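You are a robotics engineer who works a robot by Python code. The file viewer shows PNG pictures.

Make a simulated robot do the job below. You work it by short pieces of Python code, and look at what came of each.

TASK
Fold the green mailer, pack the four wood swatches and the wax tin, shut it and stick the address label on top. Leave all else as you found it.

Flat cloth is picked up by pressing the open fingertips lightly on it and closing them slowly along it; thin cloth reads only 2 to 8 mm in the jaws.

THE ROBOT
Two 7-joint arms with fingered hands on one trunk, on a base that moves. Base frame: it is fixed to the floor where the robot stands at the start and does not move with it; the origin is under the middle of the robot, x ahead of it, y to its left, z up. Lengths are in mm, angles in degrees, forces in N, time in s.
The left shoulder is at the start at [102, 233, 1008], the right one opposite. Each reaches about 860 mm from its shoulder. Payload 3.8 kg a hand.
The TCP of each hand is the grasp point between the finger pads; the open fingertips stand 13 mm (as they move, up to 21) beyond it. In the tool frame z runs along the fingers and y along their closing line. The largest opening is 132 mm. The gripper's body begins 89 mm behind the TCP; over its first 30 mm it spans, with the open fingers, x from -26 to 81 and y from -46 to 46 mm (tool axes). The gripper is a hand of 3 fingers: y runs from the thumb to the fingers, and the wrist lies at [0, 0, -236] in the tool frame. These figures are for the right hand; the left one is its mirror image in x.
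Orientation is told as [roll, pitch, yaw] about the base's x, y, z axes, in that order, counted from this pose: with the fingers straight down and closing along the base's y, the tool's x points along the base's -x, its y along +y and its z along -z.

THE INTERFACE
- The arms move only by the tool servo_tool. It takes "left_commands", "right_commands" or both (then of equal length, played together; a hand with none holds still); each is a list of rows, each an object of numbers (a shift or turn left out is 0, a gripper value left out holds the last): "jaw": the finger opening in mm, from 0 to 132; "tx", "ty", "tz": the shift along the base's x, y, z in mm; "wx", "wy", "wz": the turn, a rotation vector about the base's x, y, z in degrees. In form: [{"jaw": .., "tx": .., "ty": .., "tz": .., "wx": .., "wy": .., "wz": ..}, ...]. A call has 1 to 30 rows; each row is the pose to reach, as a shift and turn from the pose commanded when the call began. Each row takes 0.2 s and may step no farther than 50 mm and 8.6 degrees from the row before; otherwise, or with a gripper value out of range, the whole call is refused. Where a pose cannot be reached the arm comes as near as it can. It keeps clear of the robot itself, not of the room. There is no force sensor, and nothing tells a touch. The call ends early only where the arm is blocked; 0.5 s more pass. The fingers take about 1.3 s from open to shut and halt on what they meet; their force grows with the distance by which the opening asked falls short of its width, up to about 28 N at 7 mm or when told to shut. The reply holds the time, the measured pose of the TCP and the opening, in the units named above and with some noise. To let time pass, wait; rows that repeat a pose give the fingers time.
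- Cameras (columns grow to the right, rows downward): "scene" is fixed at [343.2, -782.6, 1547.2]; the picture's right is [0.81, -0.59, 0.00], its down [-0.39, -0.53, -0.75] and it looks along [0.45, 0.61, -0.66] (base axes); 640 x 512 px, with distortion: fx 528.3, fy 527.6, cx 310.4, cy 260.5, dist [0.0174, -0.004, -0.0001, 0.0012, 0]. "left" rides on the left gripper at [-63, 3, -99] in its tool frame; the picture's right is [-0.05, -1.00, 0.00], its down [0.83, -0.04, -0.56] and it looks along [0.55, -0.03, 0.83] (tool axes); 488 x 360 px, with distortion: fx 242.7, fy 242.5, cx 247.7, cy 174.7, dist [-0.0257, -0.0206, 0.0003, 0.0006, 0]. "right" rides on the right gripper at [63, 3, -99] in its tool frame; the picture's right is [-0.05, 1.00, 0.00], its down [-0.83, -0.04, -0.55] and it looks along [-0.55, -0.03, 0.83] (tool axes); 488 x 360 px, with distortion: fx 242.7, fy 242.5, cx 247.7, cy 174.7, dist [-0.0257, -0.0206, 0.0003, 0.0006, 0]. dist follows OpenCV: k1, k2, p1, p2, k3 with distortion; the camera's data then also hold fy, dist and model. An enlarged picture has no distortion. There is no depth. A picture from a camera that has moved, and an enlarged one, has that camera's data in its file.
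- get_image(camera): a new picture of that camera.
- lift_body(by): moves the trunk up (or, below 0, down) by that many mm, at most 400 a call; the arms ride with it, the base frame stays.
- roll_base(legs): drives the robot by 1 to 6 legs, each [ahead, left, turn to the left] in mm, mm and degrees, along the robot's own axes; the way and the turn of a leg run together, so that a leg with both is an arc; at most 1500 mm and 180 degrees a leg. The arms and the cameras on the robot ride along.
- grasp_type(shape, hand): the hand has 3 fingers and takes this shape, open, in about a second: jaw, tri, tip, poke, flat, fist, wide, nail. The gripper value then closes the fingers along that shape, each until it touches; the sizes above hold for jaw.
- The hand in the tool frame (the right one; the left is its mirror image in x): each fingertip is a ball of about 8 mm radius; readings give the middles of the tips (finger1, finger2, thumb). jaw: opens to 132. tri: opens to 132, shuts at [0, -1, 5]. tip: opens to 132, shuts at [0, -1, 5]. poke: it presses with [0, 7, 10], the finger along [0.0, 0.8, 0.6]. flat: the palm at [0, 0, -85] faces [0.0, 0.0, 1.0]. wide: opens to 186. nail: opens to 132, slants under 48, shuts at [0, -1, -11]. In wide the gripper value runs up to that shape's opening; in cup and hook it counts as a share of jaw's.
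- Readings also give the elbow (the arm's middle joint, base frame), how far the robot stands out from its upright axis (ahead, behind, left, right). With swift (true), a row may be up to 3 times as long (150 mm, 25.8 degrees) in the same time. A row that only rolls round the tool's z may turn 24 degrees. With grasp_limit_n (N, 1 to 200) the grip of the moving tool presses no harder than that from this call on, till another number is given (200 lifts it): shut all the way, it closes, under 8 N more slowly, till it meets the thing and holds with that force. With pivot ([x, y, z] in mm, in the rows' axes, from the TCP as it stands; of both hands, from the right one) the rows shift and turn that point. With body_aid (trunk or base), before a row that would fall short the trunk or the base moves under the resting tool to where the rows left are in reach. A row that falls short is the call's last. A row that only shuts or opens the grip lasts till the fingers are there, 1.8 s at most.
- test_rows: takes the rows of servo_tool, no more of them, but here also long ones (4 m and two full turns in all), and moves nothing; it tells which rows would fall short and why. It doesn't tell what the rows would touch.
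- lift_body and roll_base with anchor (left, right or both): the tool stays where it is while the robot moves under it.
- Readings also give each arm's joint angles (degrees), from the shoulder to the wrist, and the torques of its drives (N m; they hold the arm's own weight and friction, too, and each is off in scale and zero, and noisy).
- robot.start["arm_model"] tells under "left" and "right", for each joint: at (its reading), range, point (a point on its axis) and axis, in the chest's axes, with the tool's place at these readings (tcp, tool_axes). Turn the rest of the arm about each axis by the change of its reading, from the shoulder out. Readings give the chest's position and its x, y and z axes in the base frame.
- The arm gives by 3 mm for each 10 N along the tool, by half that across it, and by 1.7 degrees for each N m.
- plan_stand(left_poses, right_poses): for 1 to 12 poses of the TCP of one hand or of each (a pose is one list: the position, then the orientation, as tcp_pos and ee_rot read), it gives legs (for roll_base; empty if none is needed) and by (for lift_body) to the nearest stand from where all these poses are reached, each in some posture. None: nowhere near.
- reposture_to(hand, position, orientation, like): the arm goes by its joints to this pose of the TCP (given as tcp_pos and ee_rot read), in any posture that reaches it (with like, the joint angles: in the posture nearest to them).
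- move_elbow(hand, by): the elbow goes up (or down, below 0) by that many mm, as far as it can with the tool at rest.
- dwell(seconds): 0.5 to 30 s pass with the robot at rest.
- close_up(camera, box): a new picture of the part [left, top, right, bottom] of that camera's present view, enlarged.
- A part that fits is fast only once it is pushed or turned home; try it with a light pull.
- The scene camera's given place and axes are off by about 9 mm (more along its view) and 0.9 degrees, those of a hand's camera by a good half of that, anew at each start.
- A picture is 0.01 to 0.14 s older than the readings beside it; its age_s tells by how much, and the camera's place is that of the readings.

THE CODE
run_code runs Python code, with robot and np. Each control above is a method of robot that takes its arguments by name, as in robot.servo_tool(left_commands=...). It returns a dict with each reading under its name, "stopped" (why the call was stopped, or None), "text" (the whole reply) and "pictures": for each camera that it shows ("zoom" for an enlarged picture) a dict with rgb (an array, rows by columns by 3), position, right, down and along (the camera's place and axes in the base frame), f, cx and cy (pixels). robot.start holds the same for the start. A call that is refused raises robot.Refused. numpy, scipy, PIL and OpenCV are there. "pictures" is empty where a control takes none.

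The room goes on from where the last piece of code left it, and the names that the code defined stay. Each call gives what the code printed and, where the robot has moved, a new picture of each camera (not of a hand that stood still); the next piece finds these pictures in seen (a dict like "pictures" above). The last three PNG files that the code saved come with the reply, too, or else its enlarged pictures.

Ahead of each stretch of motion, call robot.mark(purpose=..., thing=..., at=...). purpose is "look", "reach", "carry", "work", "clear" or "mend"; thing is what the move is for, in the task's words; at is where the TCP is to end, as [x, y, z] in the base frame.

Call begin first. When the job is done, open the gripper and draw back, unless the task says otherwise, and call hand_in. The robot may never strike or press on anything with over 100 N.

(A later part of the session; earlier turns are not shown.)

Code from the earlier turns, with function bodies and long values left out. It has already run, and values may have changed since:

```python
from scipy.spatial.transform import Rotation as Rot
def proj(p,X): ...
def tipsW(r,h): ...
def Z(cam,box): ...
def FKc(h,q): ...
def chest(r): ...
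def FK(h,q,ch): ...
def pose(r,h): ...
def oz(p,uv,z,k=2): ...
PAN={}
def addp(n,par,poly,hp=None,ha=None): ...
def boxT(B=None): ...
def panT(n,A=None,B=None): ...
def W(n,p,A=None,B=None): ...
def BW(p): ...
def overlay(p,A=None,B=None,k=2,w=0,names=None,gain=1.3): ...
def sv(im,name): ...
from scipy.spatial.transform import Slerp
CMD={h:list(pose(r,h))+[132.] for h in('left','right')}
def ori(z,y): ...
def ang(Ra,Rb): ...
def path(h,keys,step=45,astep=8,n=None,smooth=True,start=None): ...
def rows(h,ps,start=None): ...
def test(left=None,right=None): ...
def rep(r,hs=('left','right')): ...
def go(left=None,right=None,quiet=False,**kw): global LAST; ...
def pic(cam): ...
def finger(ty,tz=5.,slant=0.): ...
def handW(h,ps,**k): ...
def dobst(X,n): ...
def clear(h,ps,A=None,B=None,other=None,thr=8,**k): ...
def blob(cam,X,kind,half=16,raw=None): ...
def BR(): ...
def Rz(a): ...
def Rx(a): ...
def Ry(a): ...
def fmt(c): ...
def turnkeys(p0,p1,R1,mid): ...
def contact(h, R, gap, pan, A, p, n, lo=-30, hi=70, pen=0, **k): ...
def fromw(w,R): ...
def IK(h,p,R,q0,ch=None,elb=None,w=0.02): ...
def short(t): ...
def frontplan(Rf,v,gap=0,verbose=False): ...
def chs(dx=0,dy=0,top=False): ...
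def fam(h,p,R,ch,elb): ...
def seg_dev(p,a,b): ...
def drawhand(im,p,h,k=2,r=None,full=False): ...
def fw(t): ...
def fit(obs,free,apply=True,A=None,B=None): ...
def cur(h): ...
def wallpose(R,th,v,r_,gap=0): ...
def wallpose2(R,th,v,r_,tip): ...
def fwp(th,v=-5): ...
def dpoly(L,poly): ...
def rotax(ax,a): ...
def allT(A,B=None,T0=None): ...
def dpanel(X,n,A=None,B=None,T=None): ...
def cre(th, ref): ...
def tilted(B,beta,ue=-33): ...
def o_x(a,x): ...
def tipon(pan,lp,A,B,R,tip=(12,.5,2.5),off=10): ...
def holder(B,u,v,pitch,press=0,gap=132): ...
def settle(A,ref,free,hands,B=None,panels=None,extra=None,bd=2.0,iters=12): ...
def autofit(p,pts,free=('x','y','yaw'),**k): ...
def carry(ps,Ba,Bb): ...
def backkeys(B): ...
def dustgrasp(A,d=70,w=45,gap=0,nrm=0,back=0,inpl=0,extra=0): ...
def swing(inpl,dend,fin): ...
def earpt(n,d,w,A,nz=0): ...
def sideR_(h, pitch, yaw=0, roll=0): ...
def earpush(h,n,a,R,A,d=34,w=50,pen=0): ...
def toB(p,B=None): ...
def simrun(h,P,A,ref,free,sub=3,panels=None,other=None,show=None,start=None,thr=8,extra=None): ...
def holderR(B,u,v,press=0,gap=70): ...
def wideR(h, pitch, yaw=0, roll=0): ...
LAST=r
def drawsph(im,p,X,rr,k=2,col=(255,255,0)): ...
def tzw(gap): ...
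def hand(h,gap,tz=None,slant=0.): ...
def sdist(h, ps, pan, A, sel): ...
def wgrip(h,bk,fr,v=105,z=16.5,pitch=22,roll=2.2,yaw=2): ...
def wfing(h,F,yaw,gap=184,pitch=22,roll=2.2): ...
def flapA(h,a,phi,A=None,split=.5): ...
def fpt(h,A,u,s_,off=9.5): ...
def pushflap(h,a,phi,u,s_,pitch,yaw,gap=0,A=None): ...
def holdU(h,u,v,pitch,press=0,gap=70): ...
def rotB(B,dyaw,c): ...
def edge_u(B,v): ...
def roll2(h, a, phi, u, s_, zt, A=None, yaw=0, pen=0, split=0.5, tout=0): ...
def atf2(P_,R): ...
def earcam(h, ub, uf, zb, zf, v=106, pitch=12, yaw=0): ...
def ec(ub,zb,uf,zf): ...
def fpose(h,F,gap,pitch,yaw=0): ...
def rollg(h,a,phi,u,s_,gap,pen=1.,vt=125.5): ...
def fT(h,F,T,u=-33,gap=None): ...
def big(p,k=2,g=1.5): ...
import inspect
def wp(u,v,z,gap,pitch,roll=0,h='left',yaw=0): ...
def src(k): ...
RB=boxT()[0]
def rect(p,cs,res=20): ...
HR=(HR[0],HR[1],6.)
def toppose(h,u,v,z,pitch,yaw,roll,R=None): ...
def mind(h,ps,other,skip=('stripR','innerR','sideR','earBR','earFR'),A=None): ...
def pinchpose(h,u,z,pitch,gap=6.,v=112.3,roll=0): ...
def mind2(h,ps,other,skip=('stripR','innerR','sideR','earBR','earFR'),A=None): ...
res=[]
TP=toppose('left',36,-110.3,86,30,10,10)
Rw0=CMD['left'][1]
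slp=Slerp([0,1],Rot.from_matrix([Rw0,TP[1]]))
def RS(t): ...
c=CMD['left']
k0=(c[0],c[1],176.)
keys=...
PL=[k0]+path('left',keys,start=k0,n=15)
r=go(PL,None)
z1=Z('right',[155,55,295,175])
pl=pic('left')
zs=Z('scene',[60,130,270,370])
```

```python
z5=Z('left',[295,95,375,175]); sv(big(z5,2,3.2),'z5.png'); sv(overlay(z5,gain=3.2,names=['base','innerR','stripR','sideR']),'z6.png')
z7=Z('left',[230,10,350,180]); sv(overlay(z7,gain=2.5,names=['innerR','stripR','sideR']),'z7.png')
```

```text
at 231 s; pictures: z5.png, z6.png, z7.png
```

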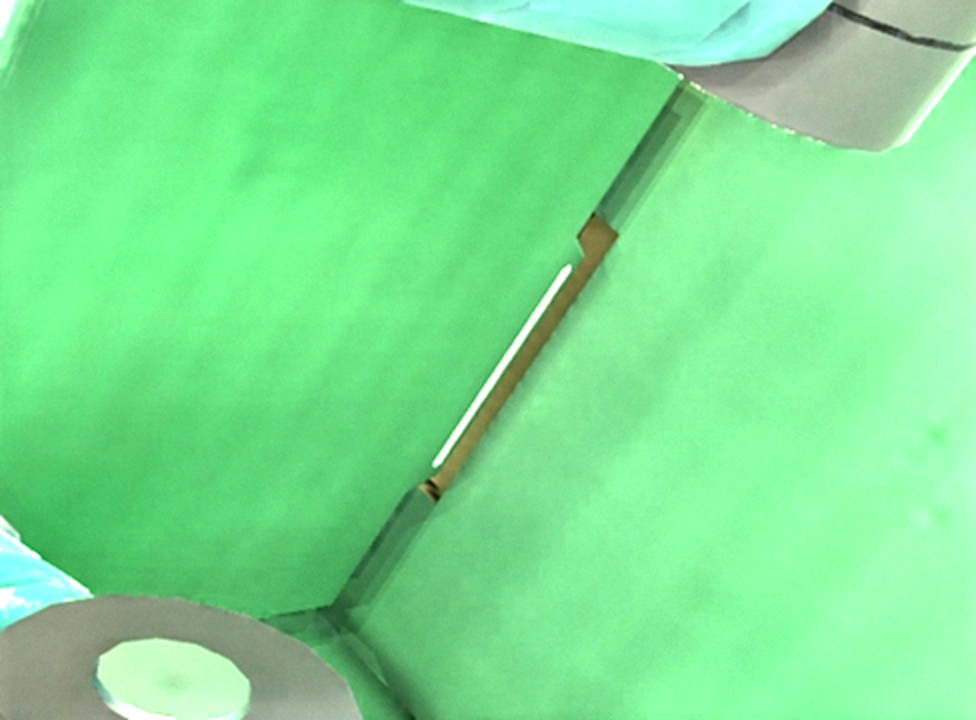

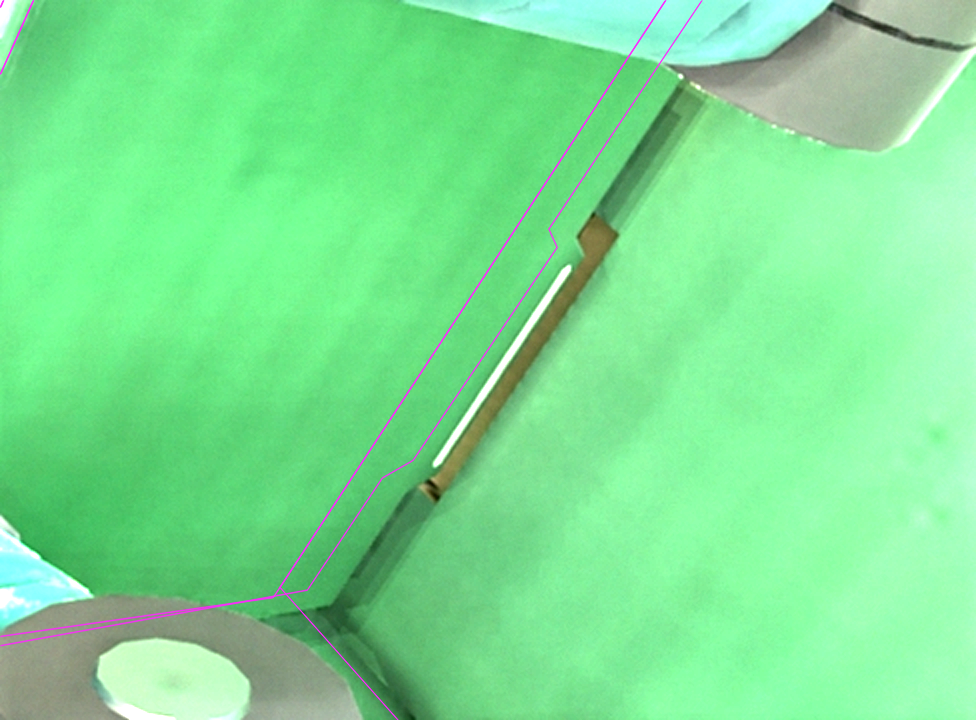

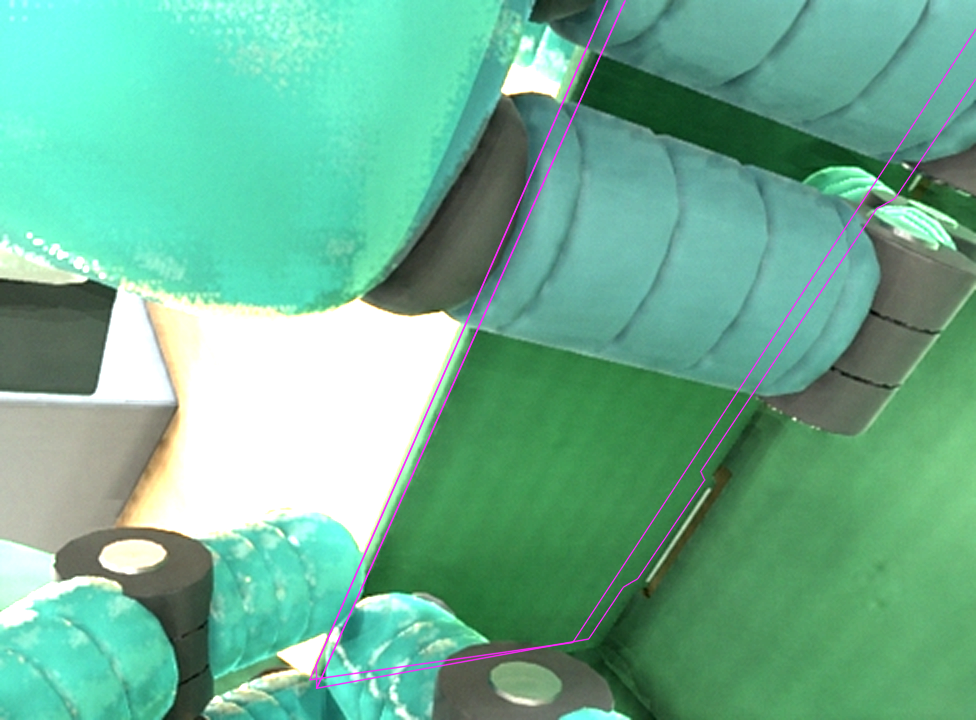

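```python
def pp(p,pt): return (proj(p,BW(pt)[None])[0]+.5)*2-.5
a=pp(z5,[40,-108.8,1.5]); eu=pp(z5,[41,-108.8,1.5])-a; ev=pp(z5,[40,-107.8,1.5])-a; ez_=pp(z5,[40,-108.8,2.5])-a
n_=np.array([eu[1],-eu[0]])/np.linalg.norm(eu); print(a,eu,ev@n_,ez_@n_,toB(z5['position']))
z8=Z('left',[322,115,352,152]); sv(big(z8,2,3.0),'z8.png')
a=pp(z8,[40,-108.8,1.5]); eu=pp(z8,[41,-108.8,1.5])-a; ev=pp(z8,[40,-107.8,1.5])-a; ez_=pp(z8,[40,-108.8,2.5])-a
n_=np.array([eu[1],-eu[0]])/np.linalg.norm(eu); print(a,eu,n_,ev,ez_,ev@n_,ez_@n_)
```

```text
[487.3 368.1] [-5.8  8.4] 9.420754097576266 -5.358049388302454 [-46.1  -9.3 176.5]
[454.6 400.6] [-12.5  18.3] [0.8 0.6] [15.  14.2] [-14.7   1. ] 20.405801316109752 -11.605789741155801
at 231 s; pictures: z8.png
```

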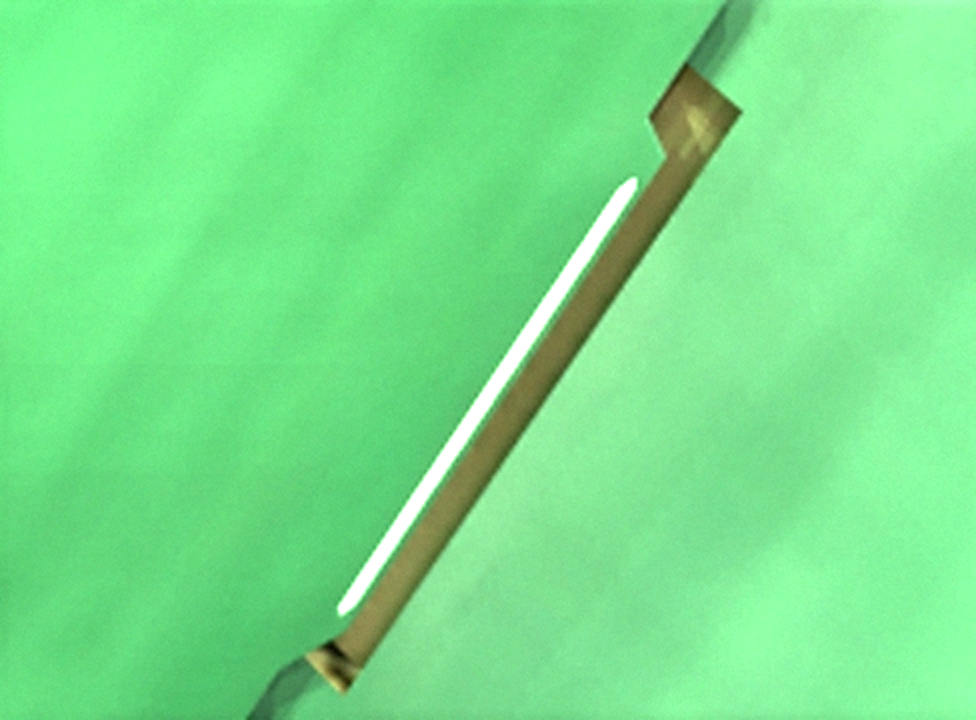

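```python
R_=TP[1]; th=np.array([-0.5,-8.7,3.8])
def tp(z,v=-110.,u=36): return (BW([u,v,z])-R_@th,R_,0.)
print(toB(tp(85.4)[0]),mind2('left',tp(85.4),HR),mind2('left',tp(76),HR))
PL=path('left',[tp(92)],n=2)+[tp(85),tp(80),tp(76)]
robot.mark(purpose='work',thing='green mailer: press the top of the right side wall down',at=list(map(float,PL[-1][0])))
r=go(PL,None); rep(r,['right']); print('L',[toB(t) for t in tipsW(LAST,'left')])
z1=Z('right',[155,55,295,175]); sv(big(z1,2,1.9),'z1.png'); pl=pic('left'); sv(big(pl,2,2),'l.png')
```

```text
[  38.1 -110.6   94.6] [(8.1, 'lid/backbox'), (9.9, 'O:backbox/f1.6'), (14.4, 'dustR/f2tip')] [(7.9, 'lid/backbox'), (9.7, 'O:body/cam'), (14.2, 'dustR/f2tip')]
NOTE ["left joints allow a turn about the tool's z of: [360.0, -210.0]"]
left tcp [ 613.1 -193.   890.4] err [-0.7 -1.1  4.3] aerr [-0.2 -0.3 -0.2] gap 0.2 tips [[-12.6, 0.0, 2.4], [12.6, -0.5, 3.7], [-0.3, -0.9, 0.0]] 
    q [71.3, 39.1, -45.9, 107.8, 68.5, -46.4, 2.9] tau [11.57, 3.86, 4.15, 1.38, -0.17, -0.39, 0.15] elbow [434.6, 270.1, 935.1]
t 232.5 stopped None chest [143.1, -89.4, 1100.3]
right tcp [ 543.2 -198.1  829. ] err [ 0.2  1.5 10.1] aerr [ 0.2 -0.7 -0.1] gap 19.4 tips [[12.8, 9.0, 1.4], [-11.6, 8.5, 1.4], [-0.9, -11.7, 0.7]] 
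    q [82.7, 50.4, -53.7, 116.3, 76.8, -100.8, -15.6] tau [6.91, 3.33, 0.62, 0.1, 0.04, 0.44, -0.02] elbow [459.3, -485.1, 1012.5]
t 232.5 stopped None chest [143.1, -89.4, 1100.3]
L [array([  25.7, -116.8,   90.1]), array([  49.9, -111.3,   85.4]), array([  36.9, -111.3,   88.8])]
at 232 s; pictures: scene, left, z1.png, l.png
```

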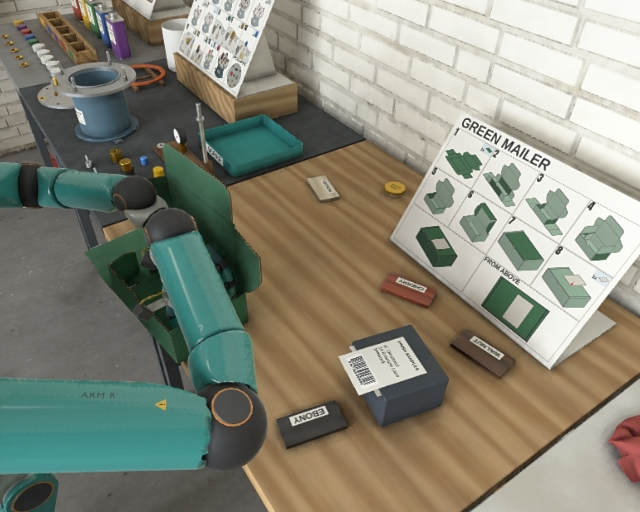

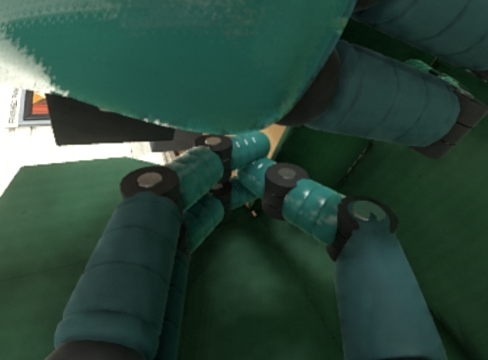

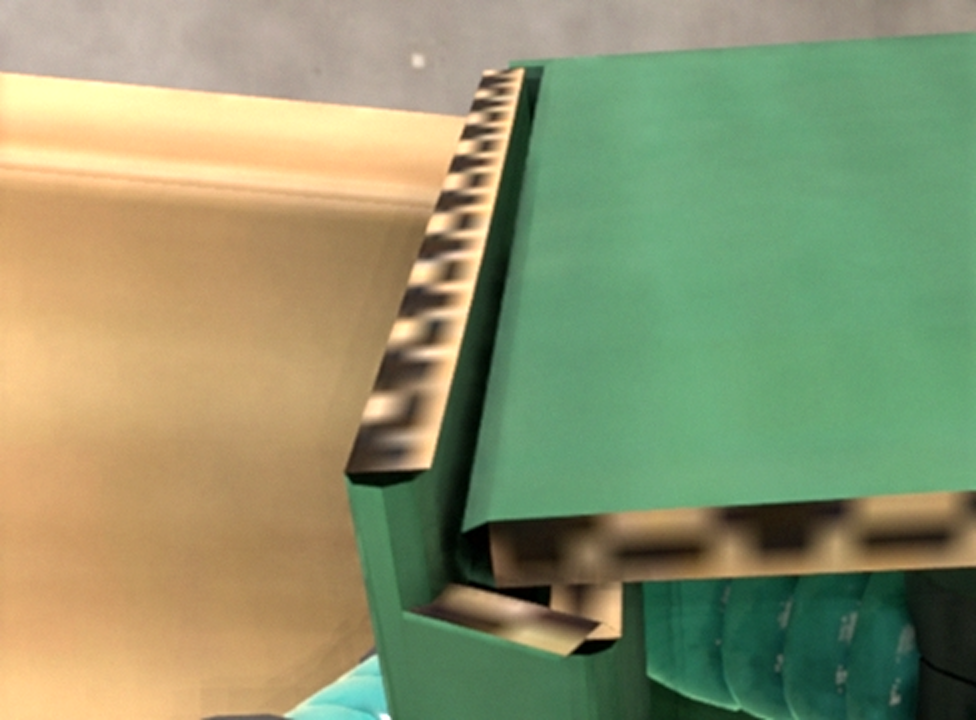

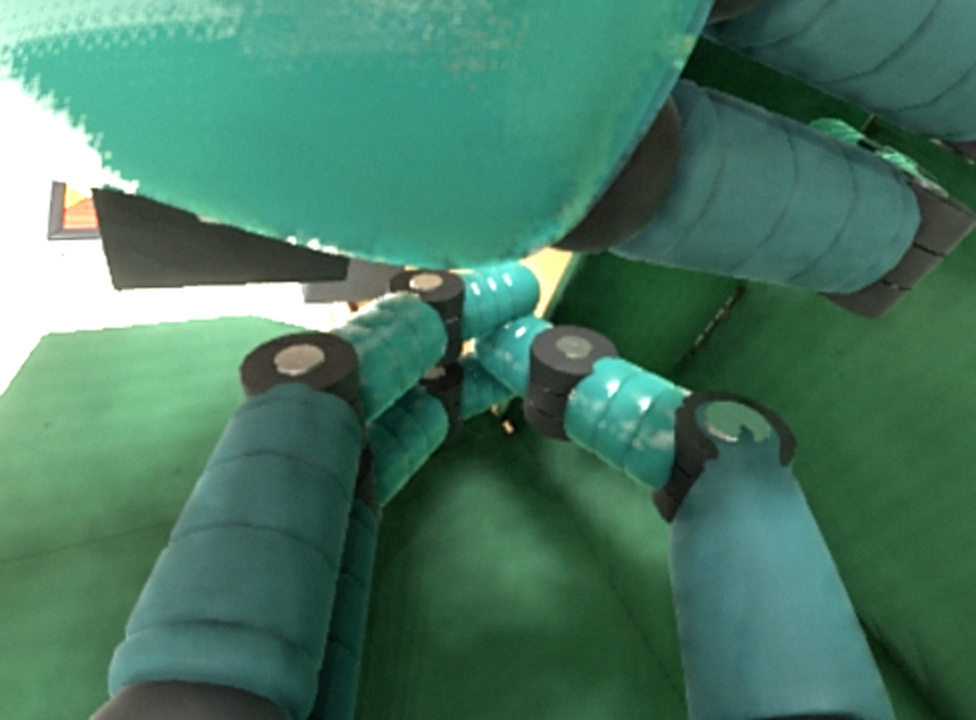

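```python
z8a=Z('left',[335,135,385,185])
PL=[tp(73),tp(70.5)]
r=go(PL,None); rep(r,['right']); print('L',[toB(t) for t in tipsW(LAST,'left')])
z1=Z('right',[155,55,295,175]); sv(big(z1,2,1.9),'z1.png'); z8=Z('left',[335,135,385,185]); sv(big(z8a,2,3.5),'z8a.png'); sv(big(z8,2,3.5),'z8.png')
```

```text
NOTE ["left joints allow a turn about the tool's z of: [360.0, -210.0]"]
left tcp [ 612.3 -192.   887.7] err [-1.5 -0.1  7.1] aerr [-0.6 -0.5 -0.4] gap 0.2 tips [[-12.1, 0.7, 4.1], [12.6, -0.5, 3.7], [-0.6, -0.2, -0.6]] 
    q [70.9, 39.2, -45.9, 107.8, 68.6, -45.8, 2.3] tau [8.55, 4.88, 1.07, -0.82, -0.62, -1.71, 0.13] elbow [434.3, 268.9, 932.2]
t 233.4 stopped None chest [142.9, -89.8, 1102.1]
right tcp [ 543.2 -198.1  828.9] err [ 0.2  1.5 10. ] aerr [ 0.2 -0.7 -0.1] gap 19.3 tips [[12.8, 9.0, 1.4], [-11.6, 8.5, 1.4], [-0.9, -11.7, 0.7]] 
    q [82.7, 50.4, -53.7, 116.2, 76.8, -100.8, -15.6] tau [6.93, 3.3, 0.68, 0.54, 0.31, 0.34, 0.02] elbow [459.3, -485.1, 1012.5]
t 233.4 stopped None chest [142.9, -89.8, 1102.1]
L [array([  25.9, -117.4,   87.2]), array([  49.2, -110.3,   82.7]), array([  36. , -110.1,   87. ])]
at 234 s; pictures: scene, z1.png, z8a.png, z8.png
```

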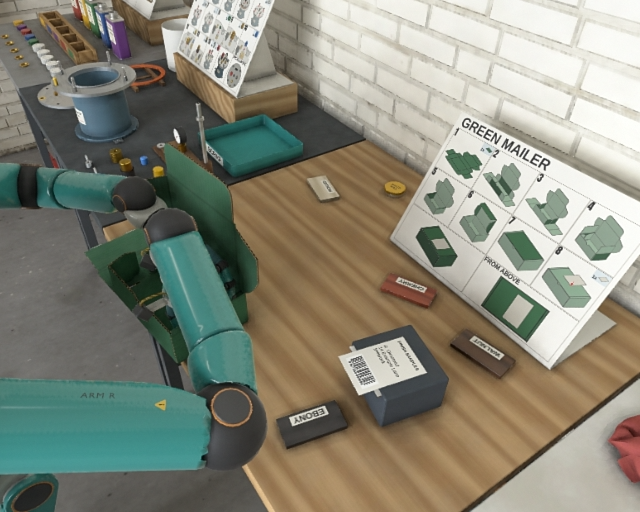

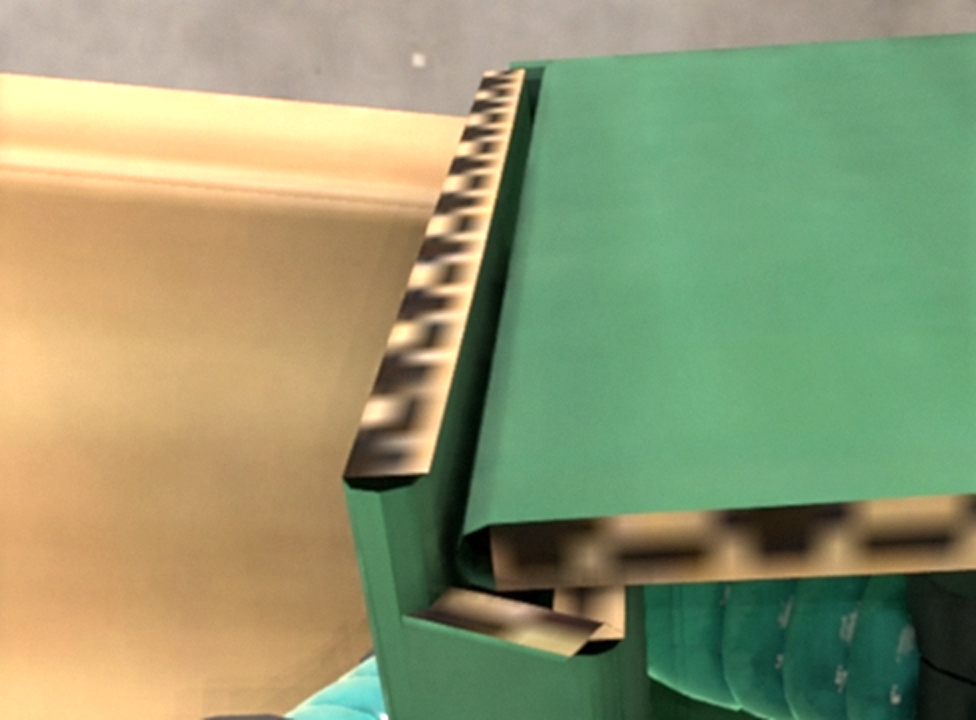

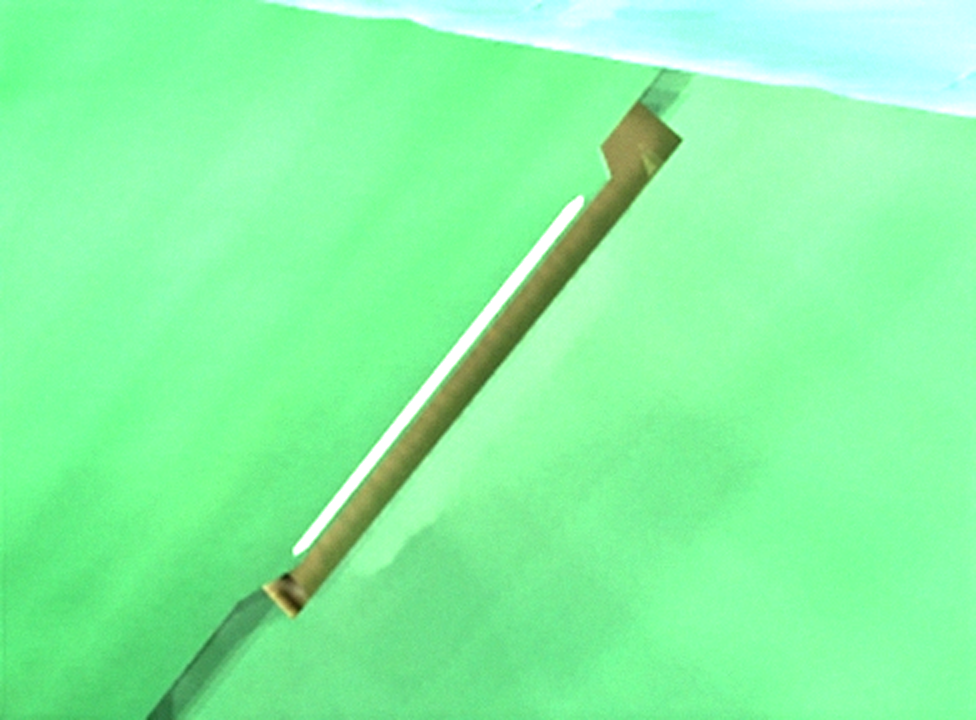

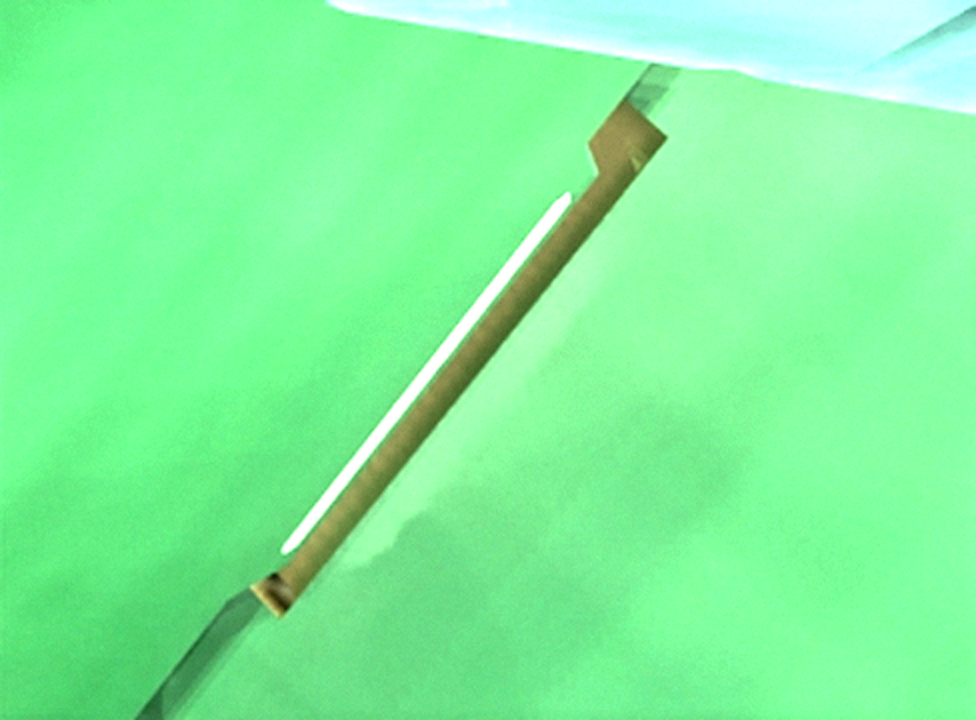

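```python
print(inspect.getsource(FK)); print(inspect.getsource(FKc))
def Jac(h,r):
    q=np.array(r[h+'_joint angles']); out=FK(h,q,chest(r)) if len(inspect.signature(FK).parameters)>2 else None
    return out
try:
    print(Jac('left',LAST))
except Exception as e: print(e)
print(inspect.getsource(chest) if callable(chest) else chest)
```

```text
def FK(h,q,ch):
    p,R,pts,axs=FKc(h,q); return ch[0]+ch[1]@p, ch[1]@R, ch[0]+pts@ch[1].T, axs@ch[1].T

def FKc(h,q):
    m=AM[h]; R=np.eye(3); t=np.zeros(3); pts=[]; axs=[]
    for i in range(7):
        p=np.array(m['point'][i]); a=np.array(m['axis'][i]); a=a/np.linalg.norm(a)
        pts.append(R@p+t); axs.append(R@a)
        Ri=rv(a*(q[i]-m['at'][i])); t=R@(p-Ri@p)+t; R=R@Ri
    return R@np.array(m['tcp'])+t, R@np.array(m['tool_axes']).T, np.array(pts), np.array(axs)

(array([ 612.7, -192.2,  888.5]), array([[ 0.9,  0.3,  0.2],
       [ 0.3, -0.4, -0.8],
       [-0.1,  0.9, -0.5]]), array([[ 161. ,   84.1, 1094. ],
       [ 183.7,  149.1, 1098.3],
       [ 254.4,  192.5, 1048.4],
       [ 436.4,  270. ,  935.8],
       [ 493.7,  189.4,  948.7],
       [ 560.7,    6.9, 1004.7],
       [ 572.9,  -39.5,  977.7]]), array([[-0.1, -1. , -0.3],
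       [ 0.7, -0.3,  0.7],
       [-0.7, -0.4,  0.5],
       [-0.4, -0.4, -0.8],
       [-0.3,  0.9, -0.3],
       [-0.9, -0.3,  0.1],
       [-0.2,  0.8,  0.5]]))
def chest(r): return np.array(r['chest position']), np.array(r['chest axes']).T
at 234 s; pictures: none, as the robot has not moved
```

```python
def force(h,r,tau0,pt=None):
    p,R,pts,axs=FK(h,np.array(r[h+'_joint angles']),chest(r)); pt=p if pt is None else pt
    J=np.cross(axs,(pt-pts)/1000); d=np.array(r[h+'_joint torques'])-np.array(tau0)
    F=np.linalg.lstsq(J,-d,rcond=None)[0]; return np.round(RB.T@F,1), np.round(J@F+d,1), np.round(J[:,2],2)
print(force('left',LAST,[13.22, 3.98, 6.94, 2.42, 0.15, 0.78, -0.02]))
print(force('right',LAST,[13.08, 5.45, 5.85, 1.21, 0.04, 0.3, -0.07]))
```

```text
(array([-1.9,  3.3, 13. ]), array([ 0.6,  0.2, -0.5,  0.1, -0.3, -0.3,  0.2]), array([ 0.5, -0.1,  0.4,  0.2,  0. ,  0.2,  0. ]))
(array([ 1.2, -2.4, 16.9]), array([ 0.2, -0.2, -0.1, -0.1, -0.2, -0.4,  0.1]), array([ 0.4,  0. ,  0.3,  0.1, -0. ,  0. ,  0. ]))
at 234 s; pictures: none, as the robot has not moved
```

```python
TL0=[13.22, 3.98, 6.94, 2.42, 0.15, 0.78, -0.02]; TR0=[13.08, 5.45, 5.85, 1.21, 0.04, 0.3, -0.07]
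c=CMD['right']
r=go([tp(66.5),tp(63)],[(c[0]+[0,0,-d],c[1],0.) for d in (2,4)],quiet=True)
print('L',[toB(t) for t in tipsW(LAST,'left')],force('left',r,TL0)[:2],np.array(r['left_tcp_pos'])-CMD['left'][0]); print('R',[toB(t) for t in tipsW(LAST,'right')],force('right',r,TR0)[:2])
z1=Z('right',[155,55,295,175]); sv(big(z1,2,1.9),'z1.png'); z8=Z('left',[335,135,385,185]); sv(big(z8,2,3.5),'z8.png')
```

```text
NOTE ["left joints allow a turn about the tool's z of: [360.0, -210.0]", "right joints allow a turn about the tool's z of: [190.0, -160.0]"]
L [array([  25.3, -115.8,   85.1]), array([  48.5, -111.9,   83.1]), array([  36.8, -111.1,   86.2])] (array([-1.9,  6.9, 20.6]), array([ 0.6,  0.2, -0.5,  0.1, -0.2, -0.3,  0.2])) [-1.6  0.  13.3]
R [array([ -45. , -103.4,   25.4]), array([ -19.8, -103.2,   24.6]), array([ -32.5, -123.1,   26.9])] (array([ 0.9, -3.5, 25.8]), array([-0. , -0.1,  0. ,  0. , -0.2, -0.2,  0. ]))
at 234 s; pictures: scene, z1.png, z8.png
```

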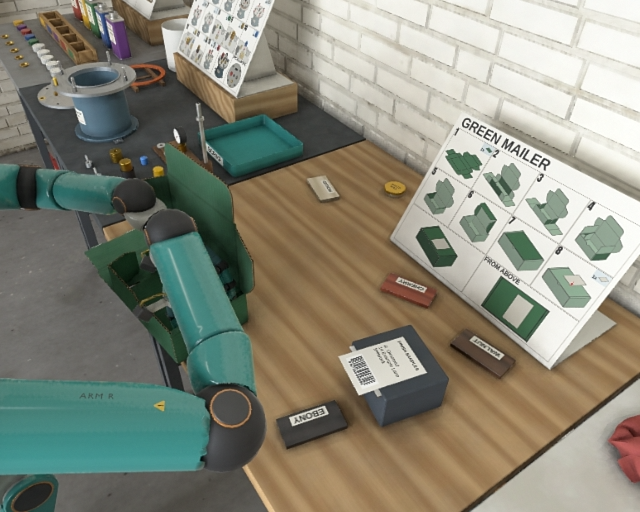

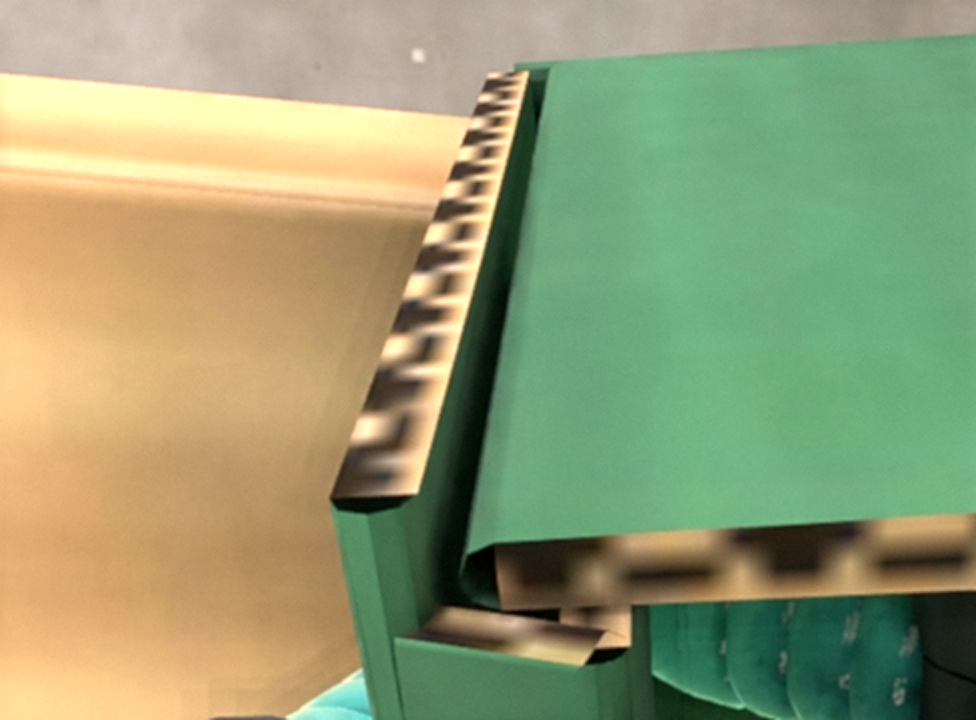

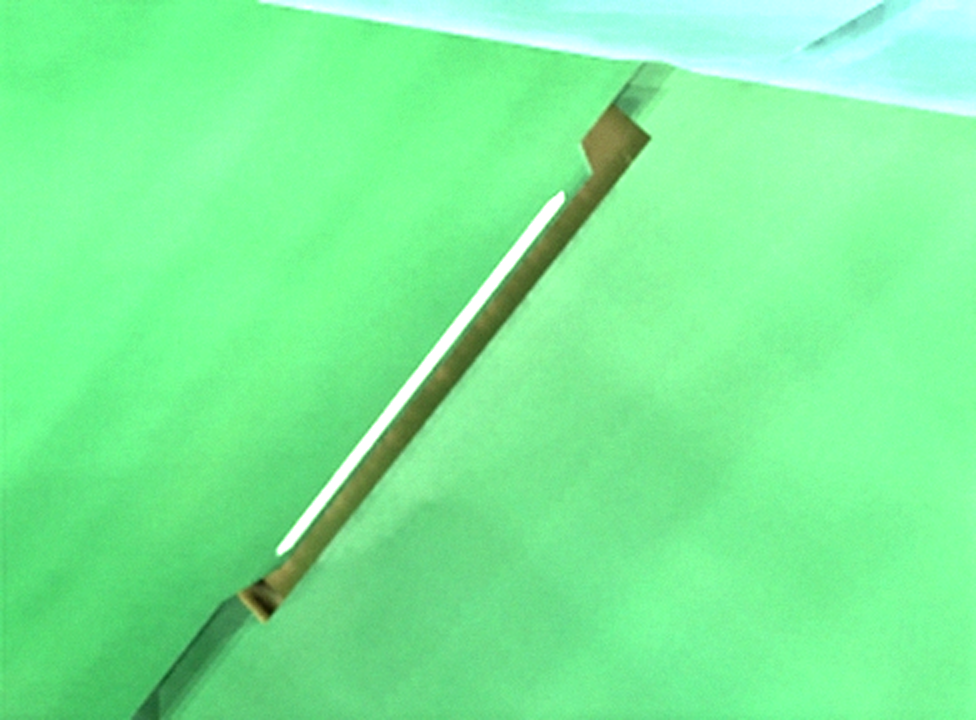

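```python
c=CMD['right']
r=go([tp(59),tp(55)],[(c[0]+[0,0,-d],c[1],0.) for d in (1.5,3)],quiet=True)
print('L',[toB(t) for t in tipsW(LAST,'left')],force('left',r,TL0)[:2],np.array(r['left_tcp_pos'])-CMD['left'][0]); print('R',[toB(t) for t in tipsW(LAST,'right')],force('right',r,TR0)[:2])
z1=Z('right',[155,55,295,175]); sv(big(z1,2,1.9),'z1.png'); z8=Z('left',[335,135,385,185]); sv(big(z8,2,3.5),'z8.png')
```

```text
NOTE ["left joints allow a turn about the tool's z of: [360.0, -210.0]", "right joints allow a turn about the tool's z of: [190.0, -160.0]"]
L [array([  26.4, -115.3,   84.1]), array([  50.3, -112.6,   82.8]), array([  38.5, -110. ,   88. ])] (array([ 0.4,  6.1, 30.3]), array([ 0.7,  0.4, -0.8,  0.2, -0.5,  0.1,  0.2])) [-0.6  0.7 20.2]
R [array([ -44.8, -103.2,   25. ]), array([ -19.9, -102.7,   25.7]), array([ -31.6, -123.4,   27.5])] (array([-0.8, -6.6, 30.4]), array([ 0.1, -0.3, -0. , -0.1, -0.2, -0.4,  0.1]))
at 235 s; pictures: scene, z1.png, z8.png
```

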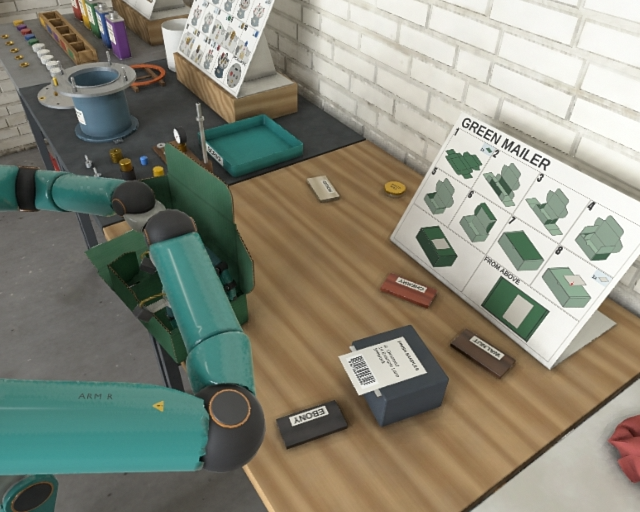

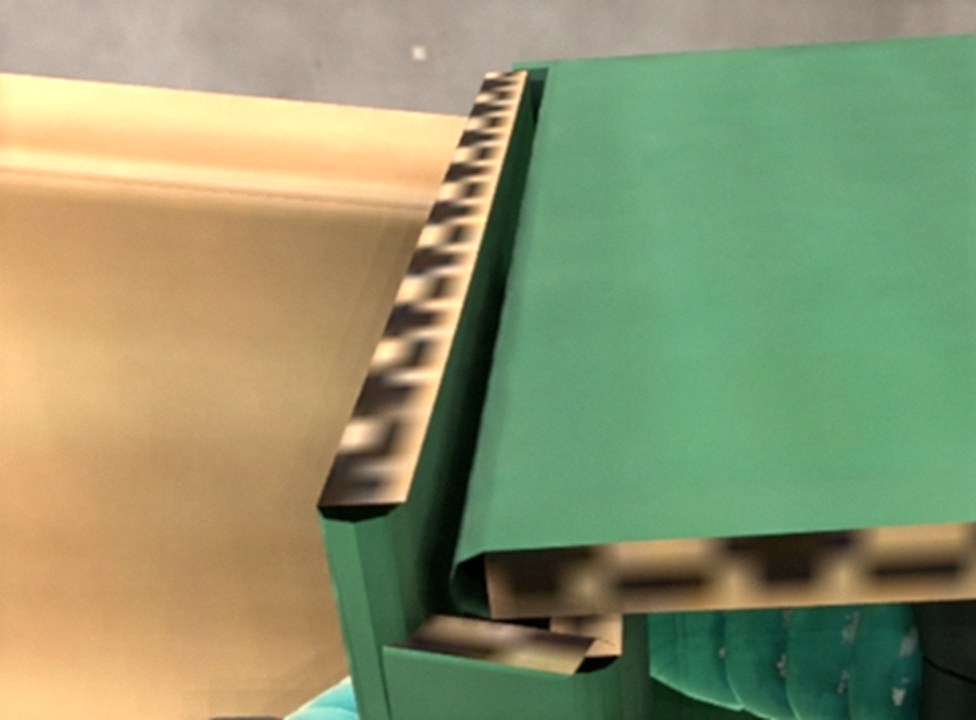

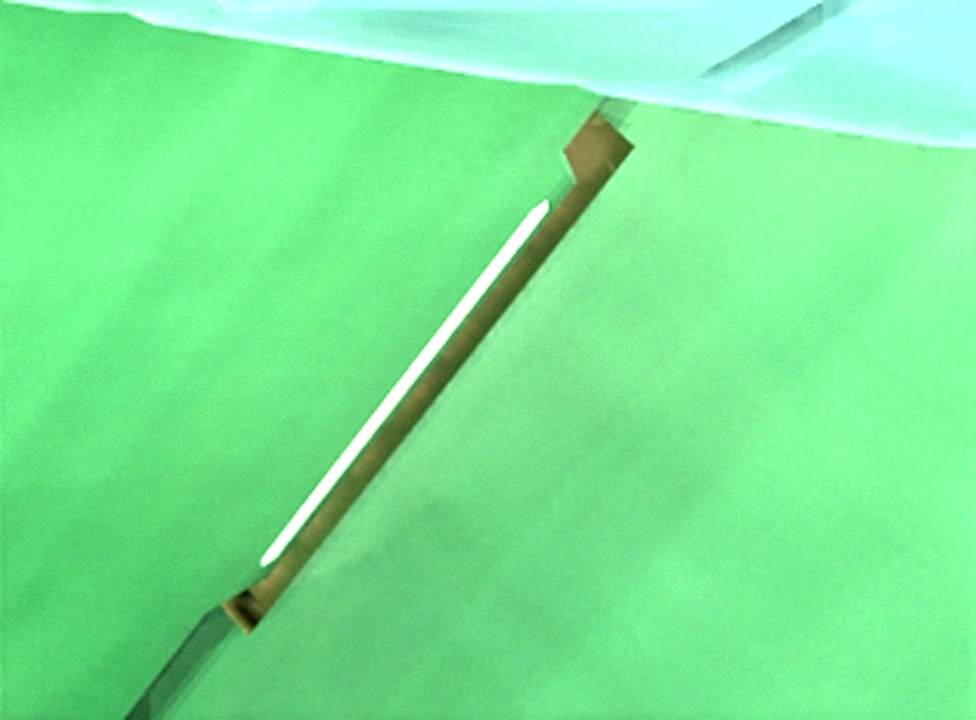

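```python
PL=[tp(74,-108.5),tp(80,-105.5),tp(70,-105),tp(60,-104.5),tp(53,-104)]
r=go(PL,None,quiet=True)
print('L',[toB(t) for t in tipsW(LAST,'left')],force('left',r,TL0)[:2],np.array(r['left_tcp_pos'])-CMD['left'][0]); print('R',[toB(t) for t in tipsW(LAST,'right')],force('right',r,TR0)[:2])
z1=Z('right',[155,55,295,175]); sv(big(z1,2,1.9),'z1.png'); z8=Z('left',[330,130,380,180]); sv(big(z8,2,3.5),'z8.png')
```

```text
NOTE ["left joints allow a turn about the tool's z of: [360.0, -210.0]"]
L [array([  25.3, -109.7,   81.8]), array([  49.7, -106.6,   82.1]), array([  36.9, -103.8,   86.2])] (array([-0.9,  3.6, 32.6]), array([ 0.3,  0.2, -0.3,  0.1, -0.3, -0. ,  0.2])) [-2.1  0.8 20.4]
R [array([ -45.3, -102.9,   23.2]), array([ -20.4, -102.4,   23.9]), array([ -32. , -123.2,   25.7])] (array([ 0.5, -6.1, 27.6]), array([ 0.2, -0.1, -0.2, -0. , -0.1, -0.2,  0.1]))
at 237 s; pictures: scene, left, z1.png, z8.png
```

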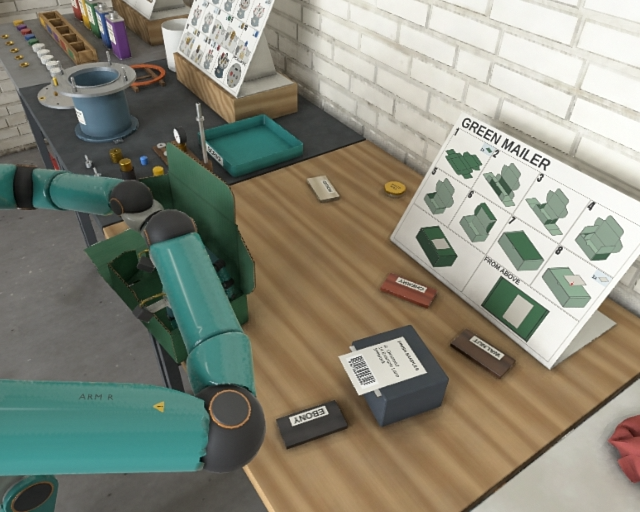

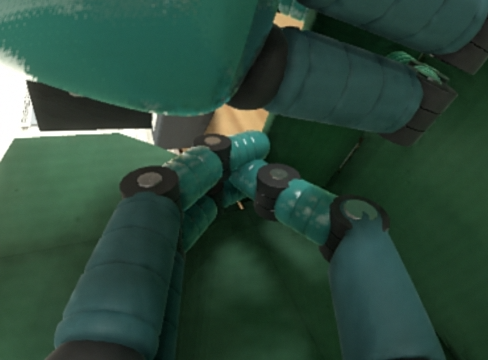

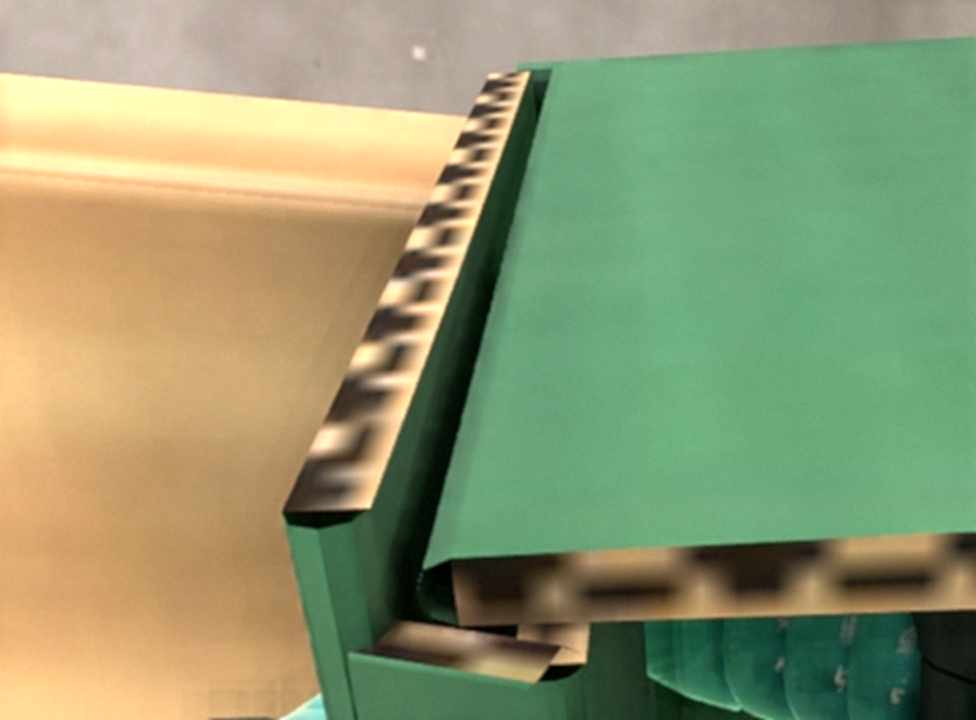

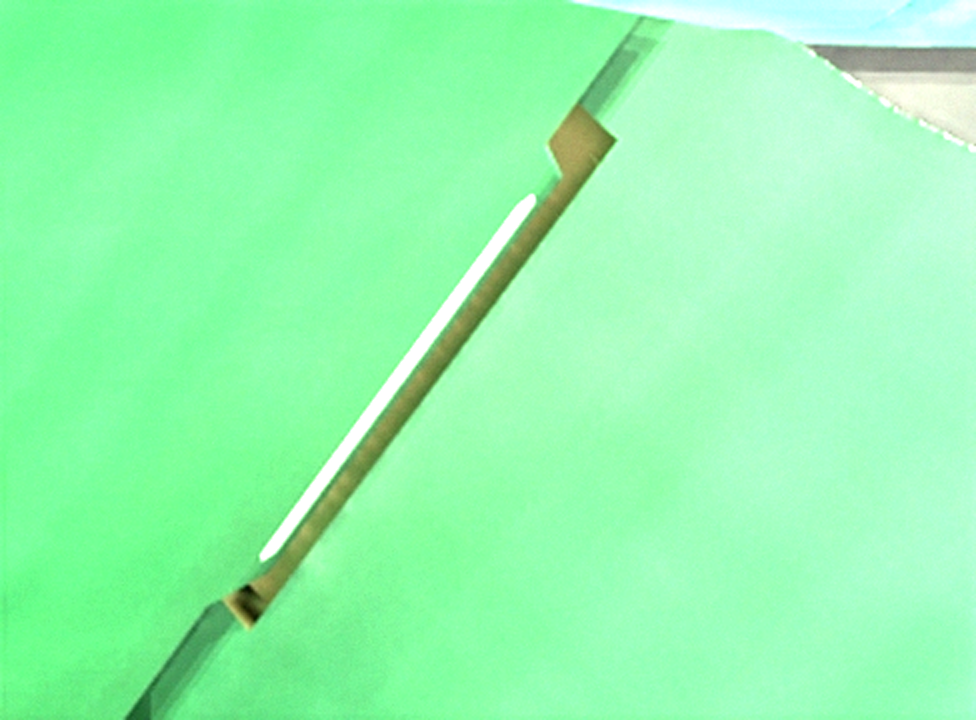

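```python
z8=Z('left',[335,135,372,178]); sv(big(z8,2,3.3),'z8.png')
a=pp(z8,[40,-108.8,1.5]); eu=pp(z8,[41,-108.8,1.5])-a; ev=pp(z8,[40,-107.8,1.5])-a; ez_=pp(z8,[40,-108.8,2.5])-a
n_=np.array([eu[1],-eu[0]])/np.linalg.norm(eu); print(a,eu,n_,ev,ez_,ev@n_,ez_@n_)
z9=Z('left',[400,25,460,85]); sv(big(z9,2,3.3),'z9.png')
zs=Z('scene',[60,130,270,370]); sv(overlay(zs),'s.png')
```

```text
[381.6 372. ] [-13.3  17.7] [0.8 0.6] [15.8 16.1] [-15.7   2.1] 22.284271675200348 -11.3057363156089
at 240 s; pictures: z8.png, z9.png, s.png
```

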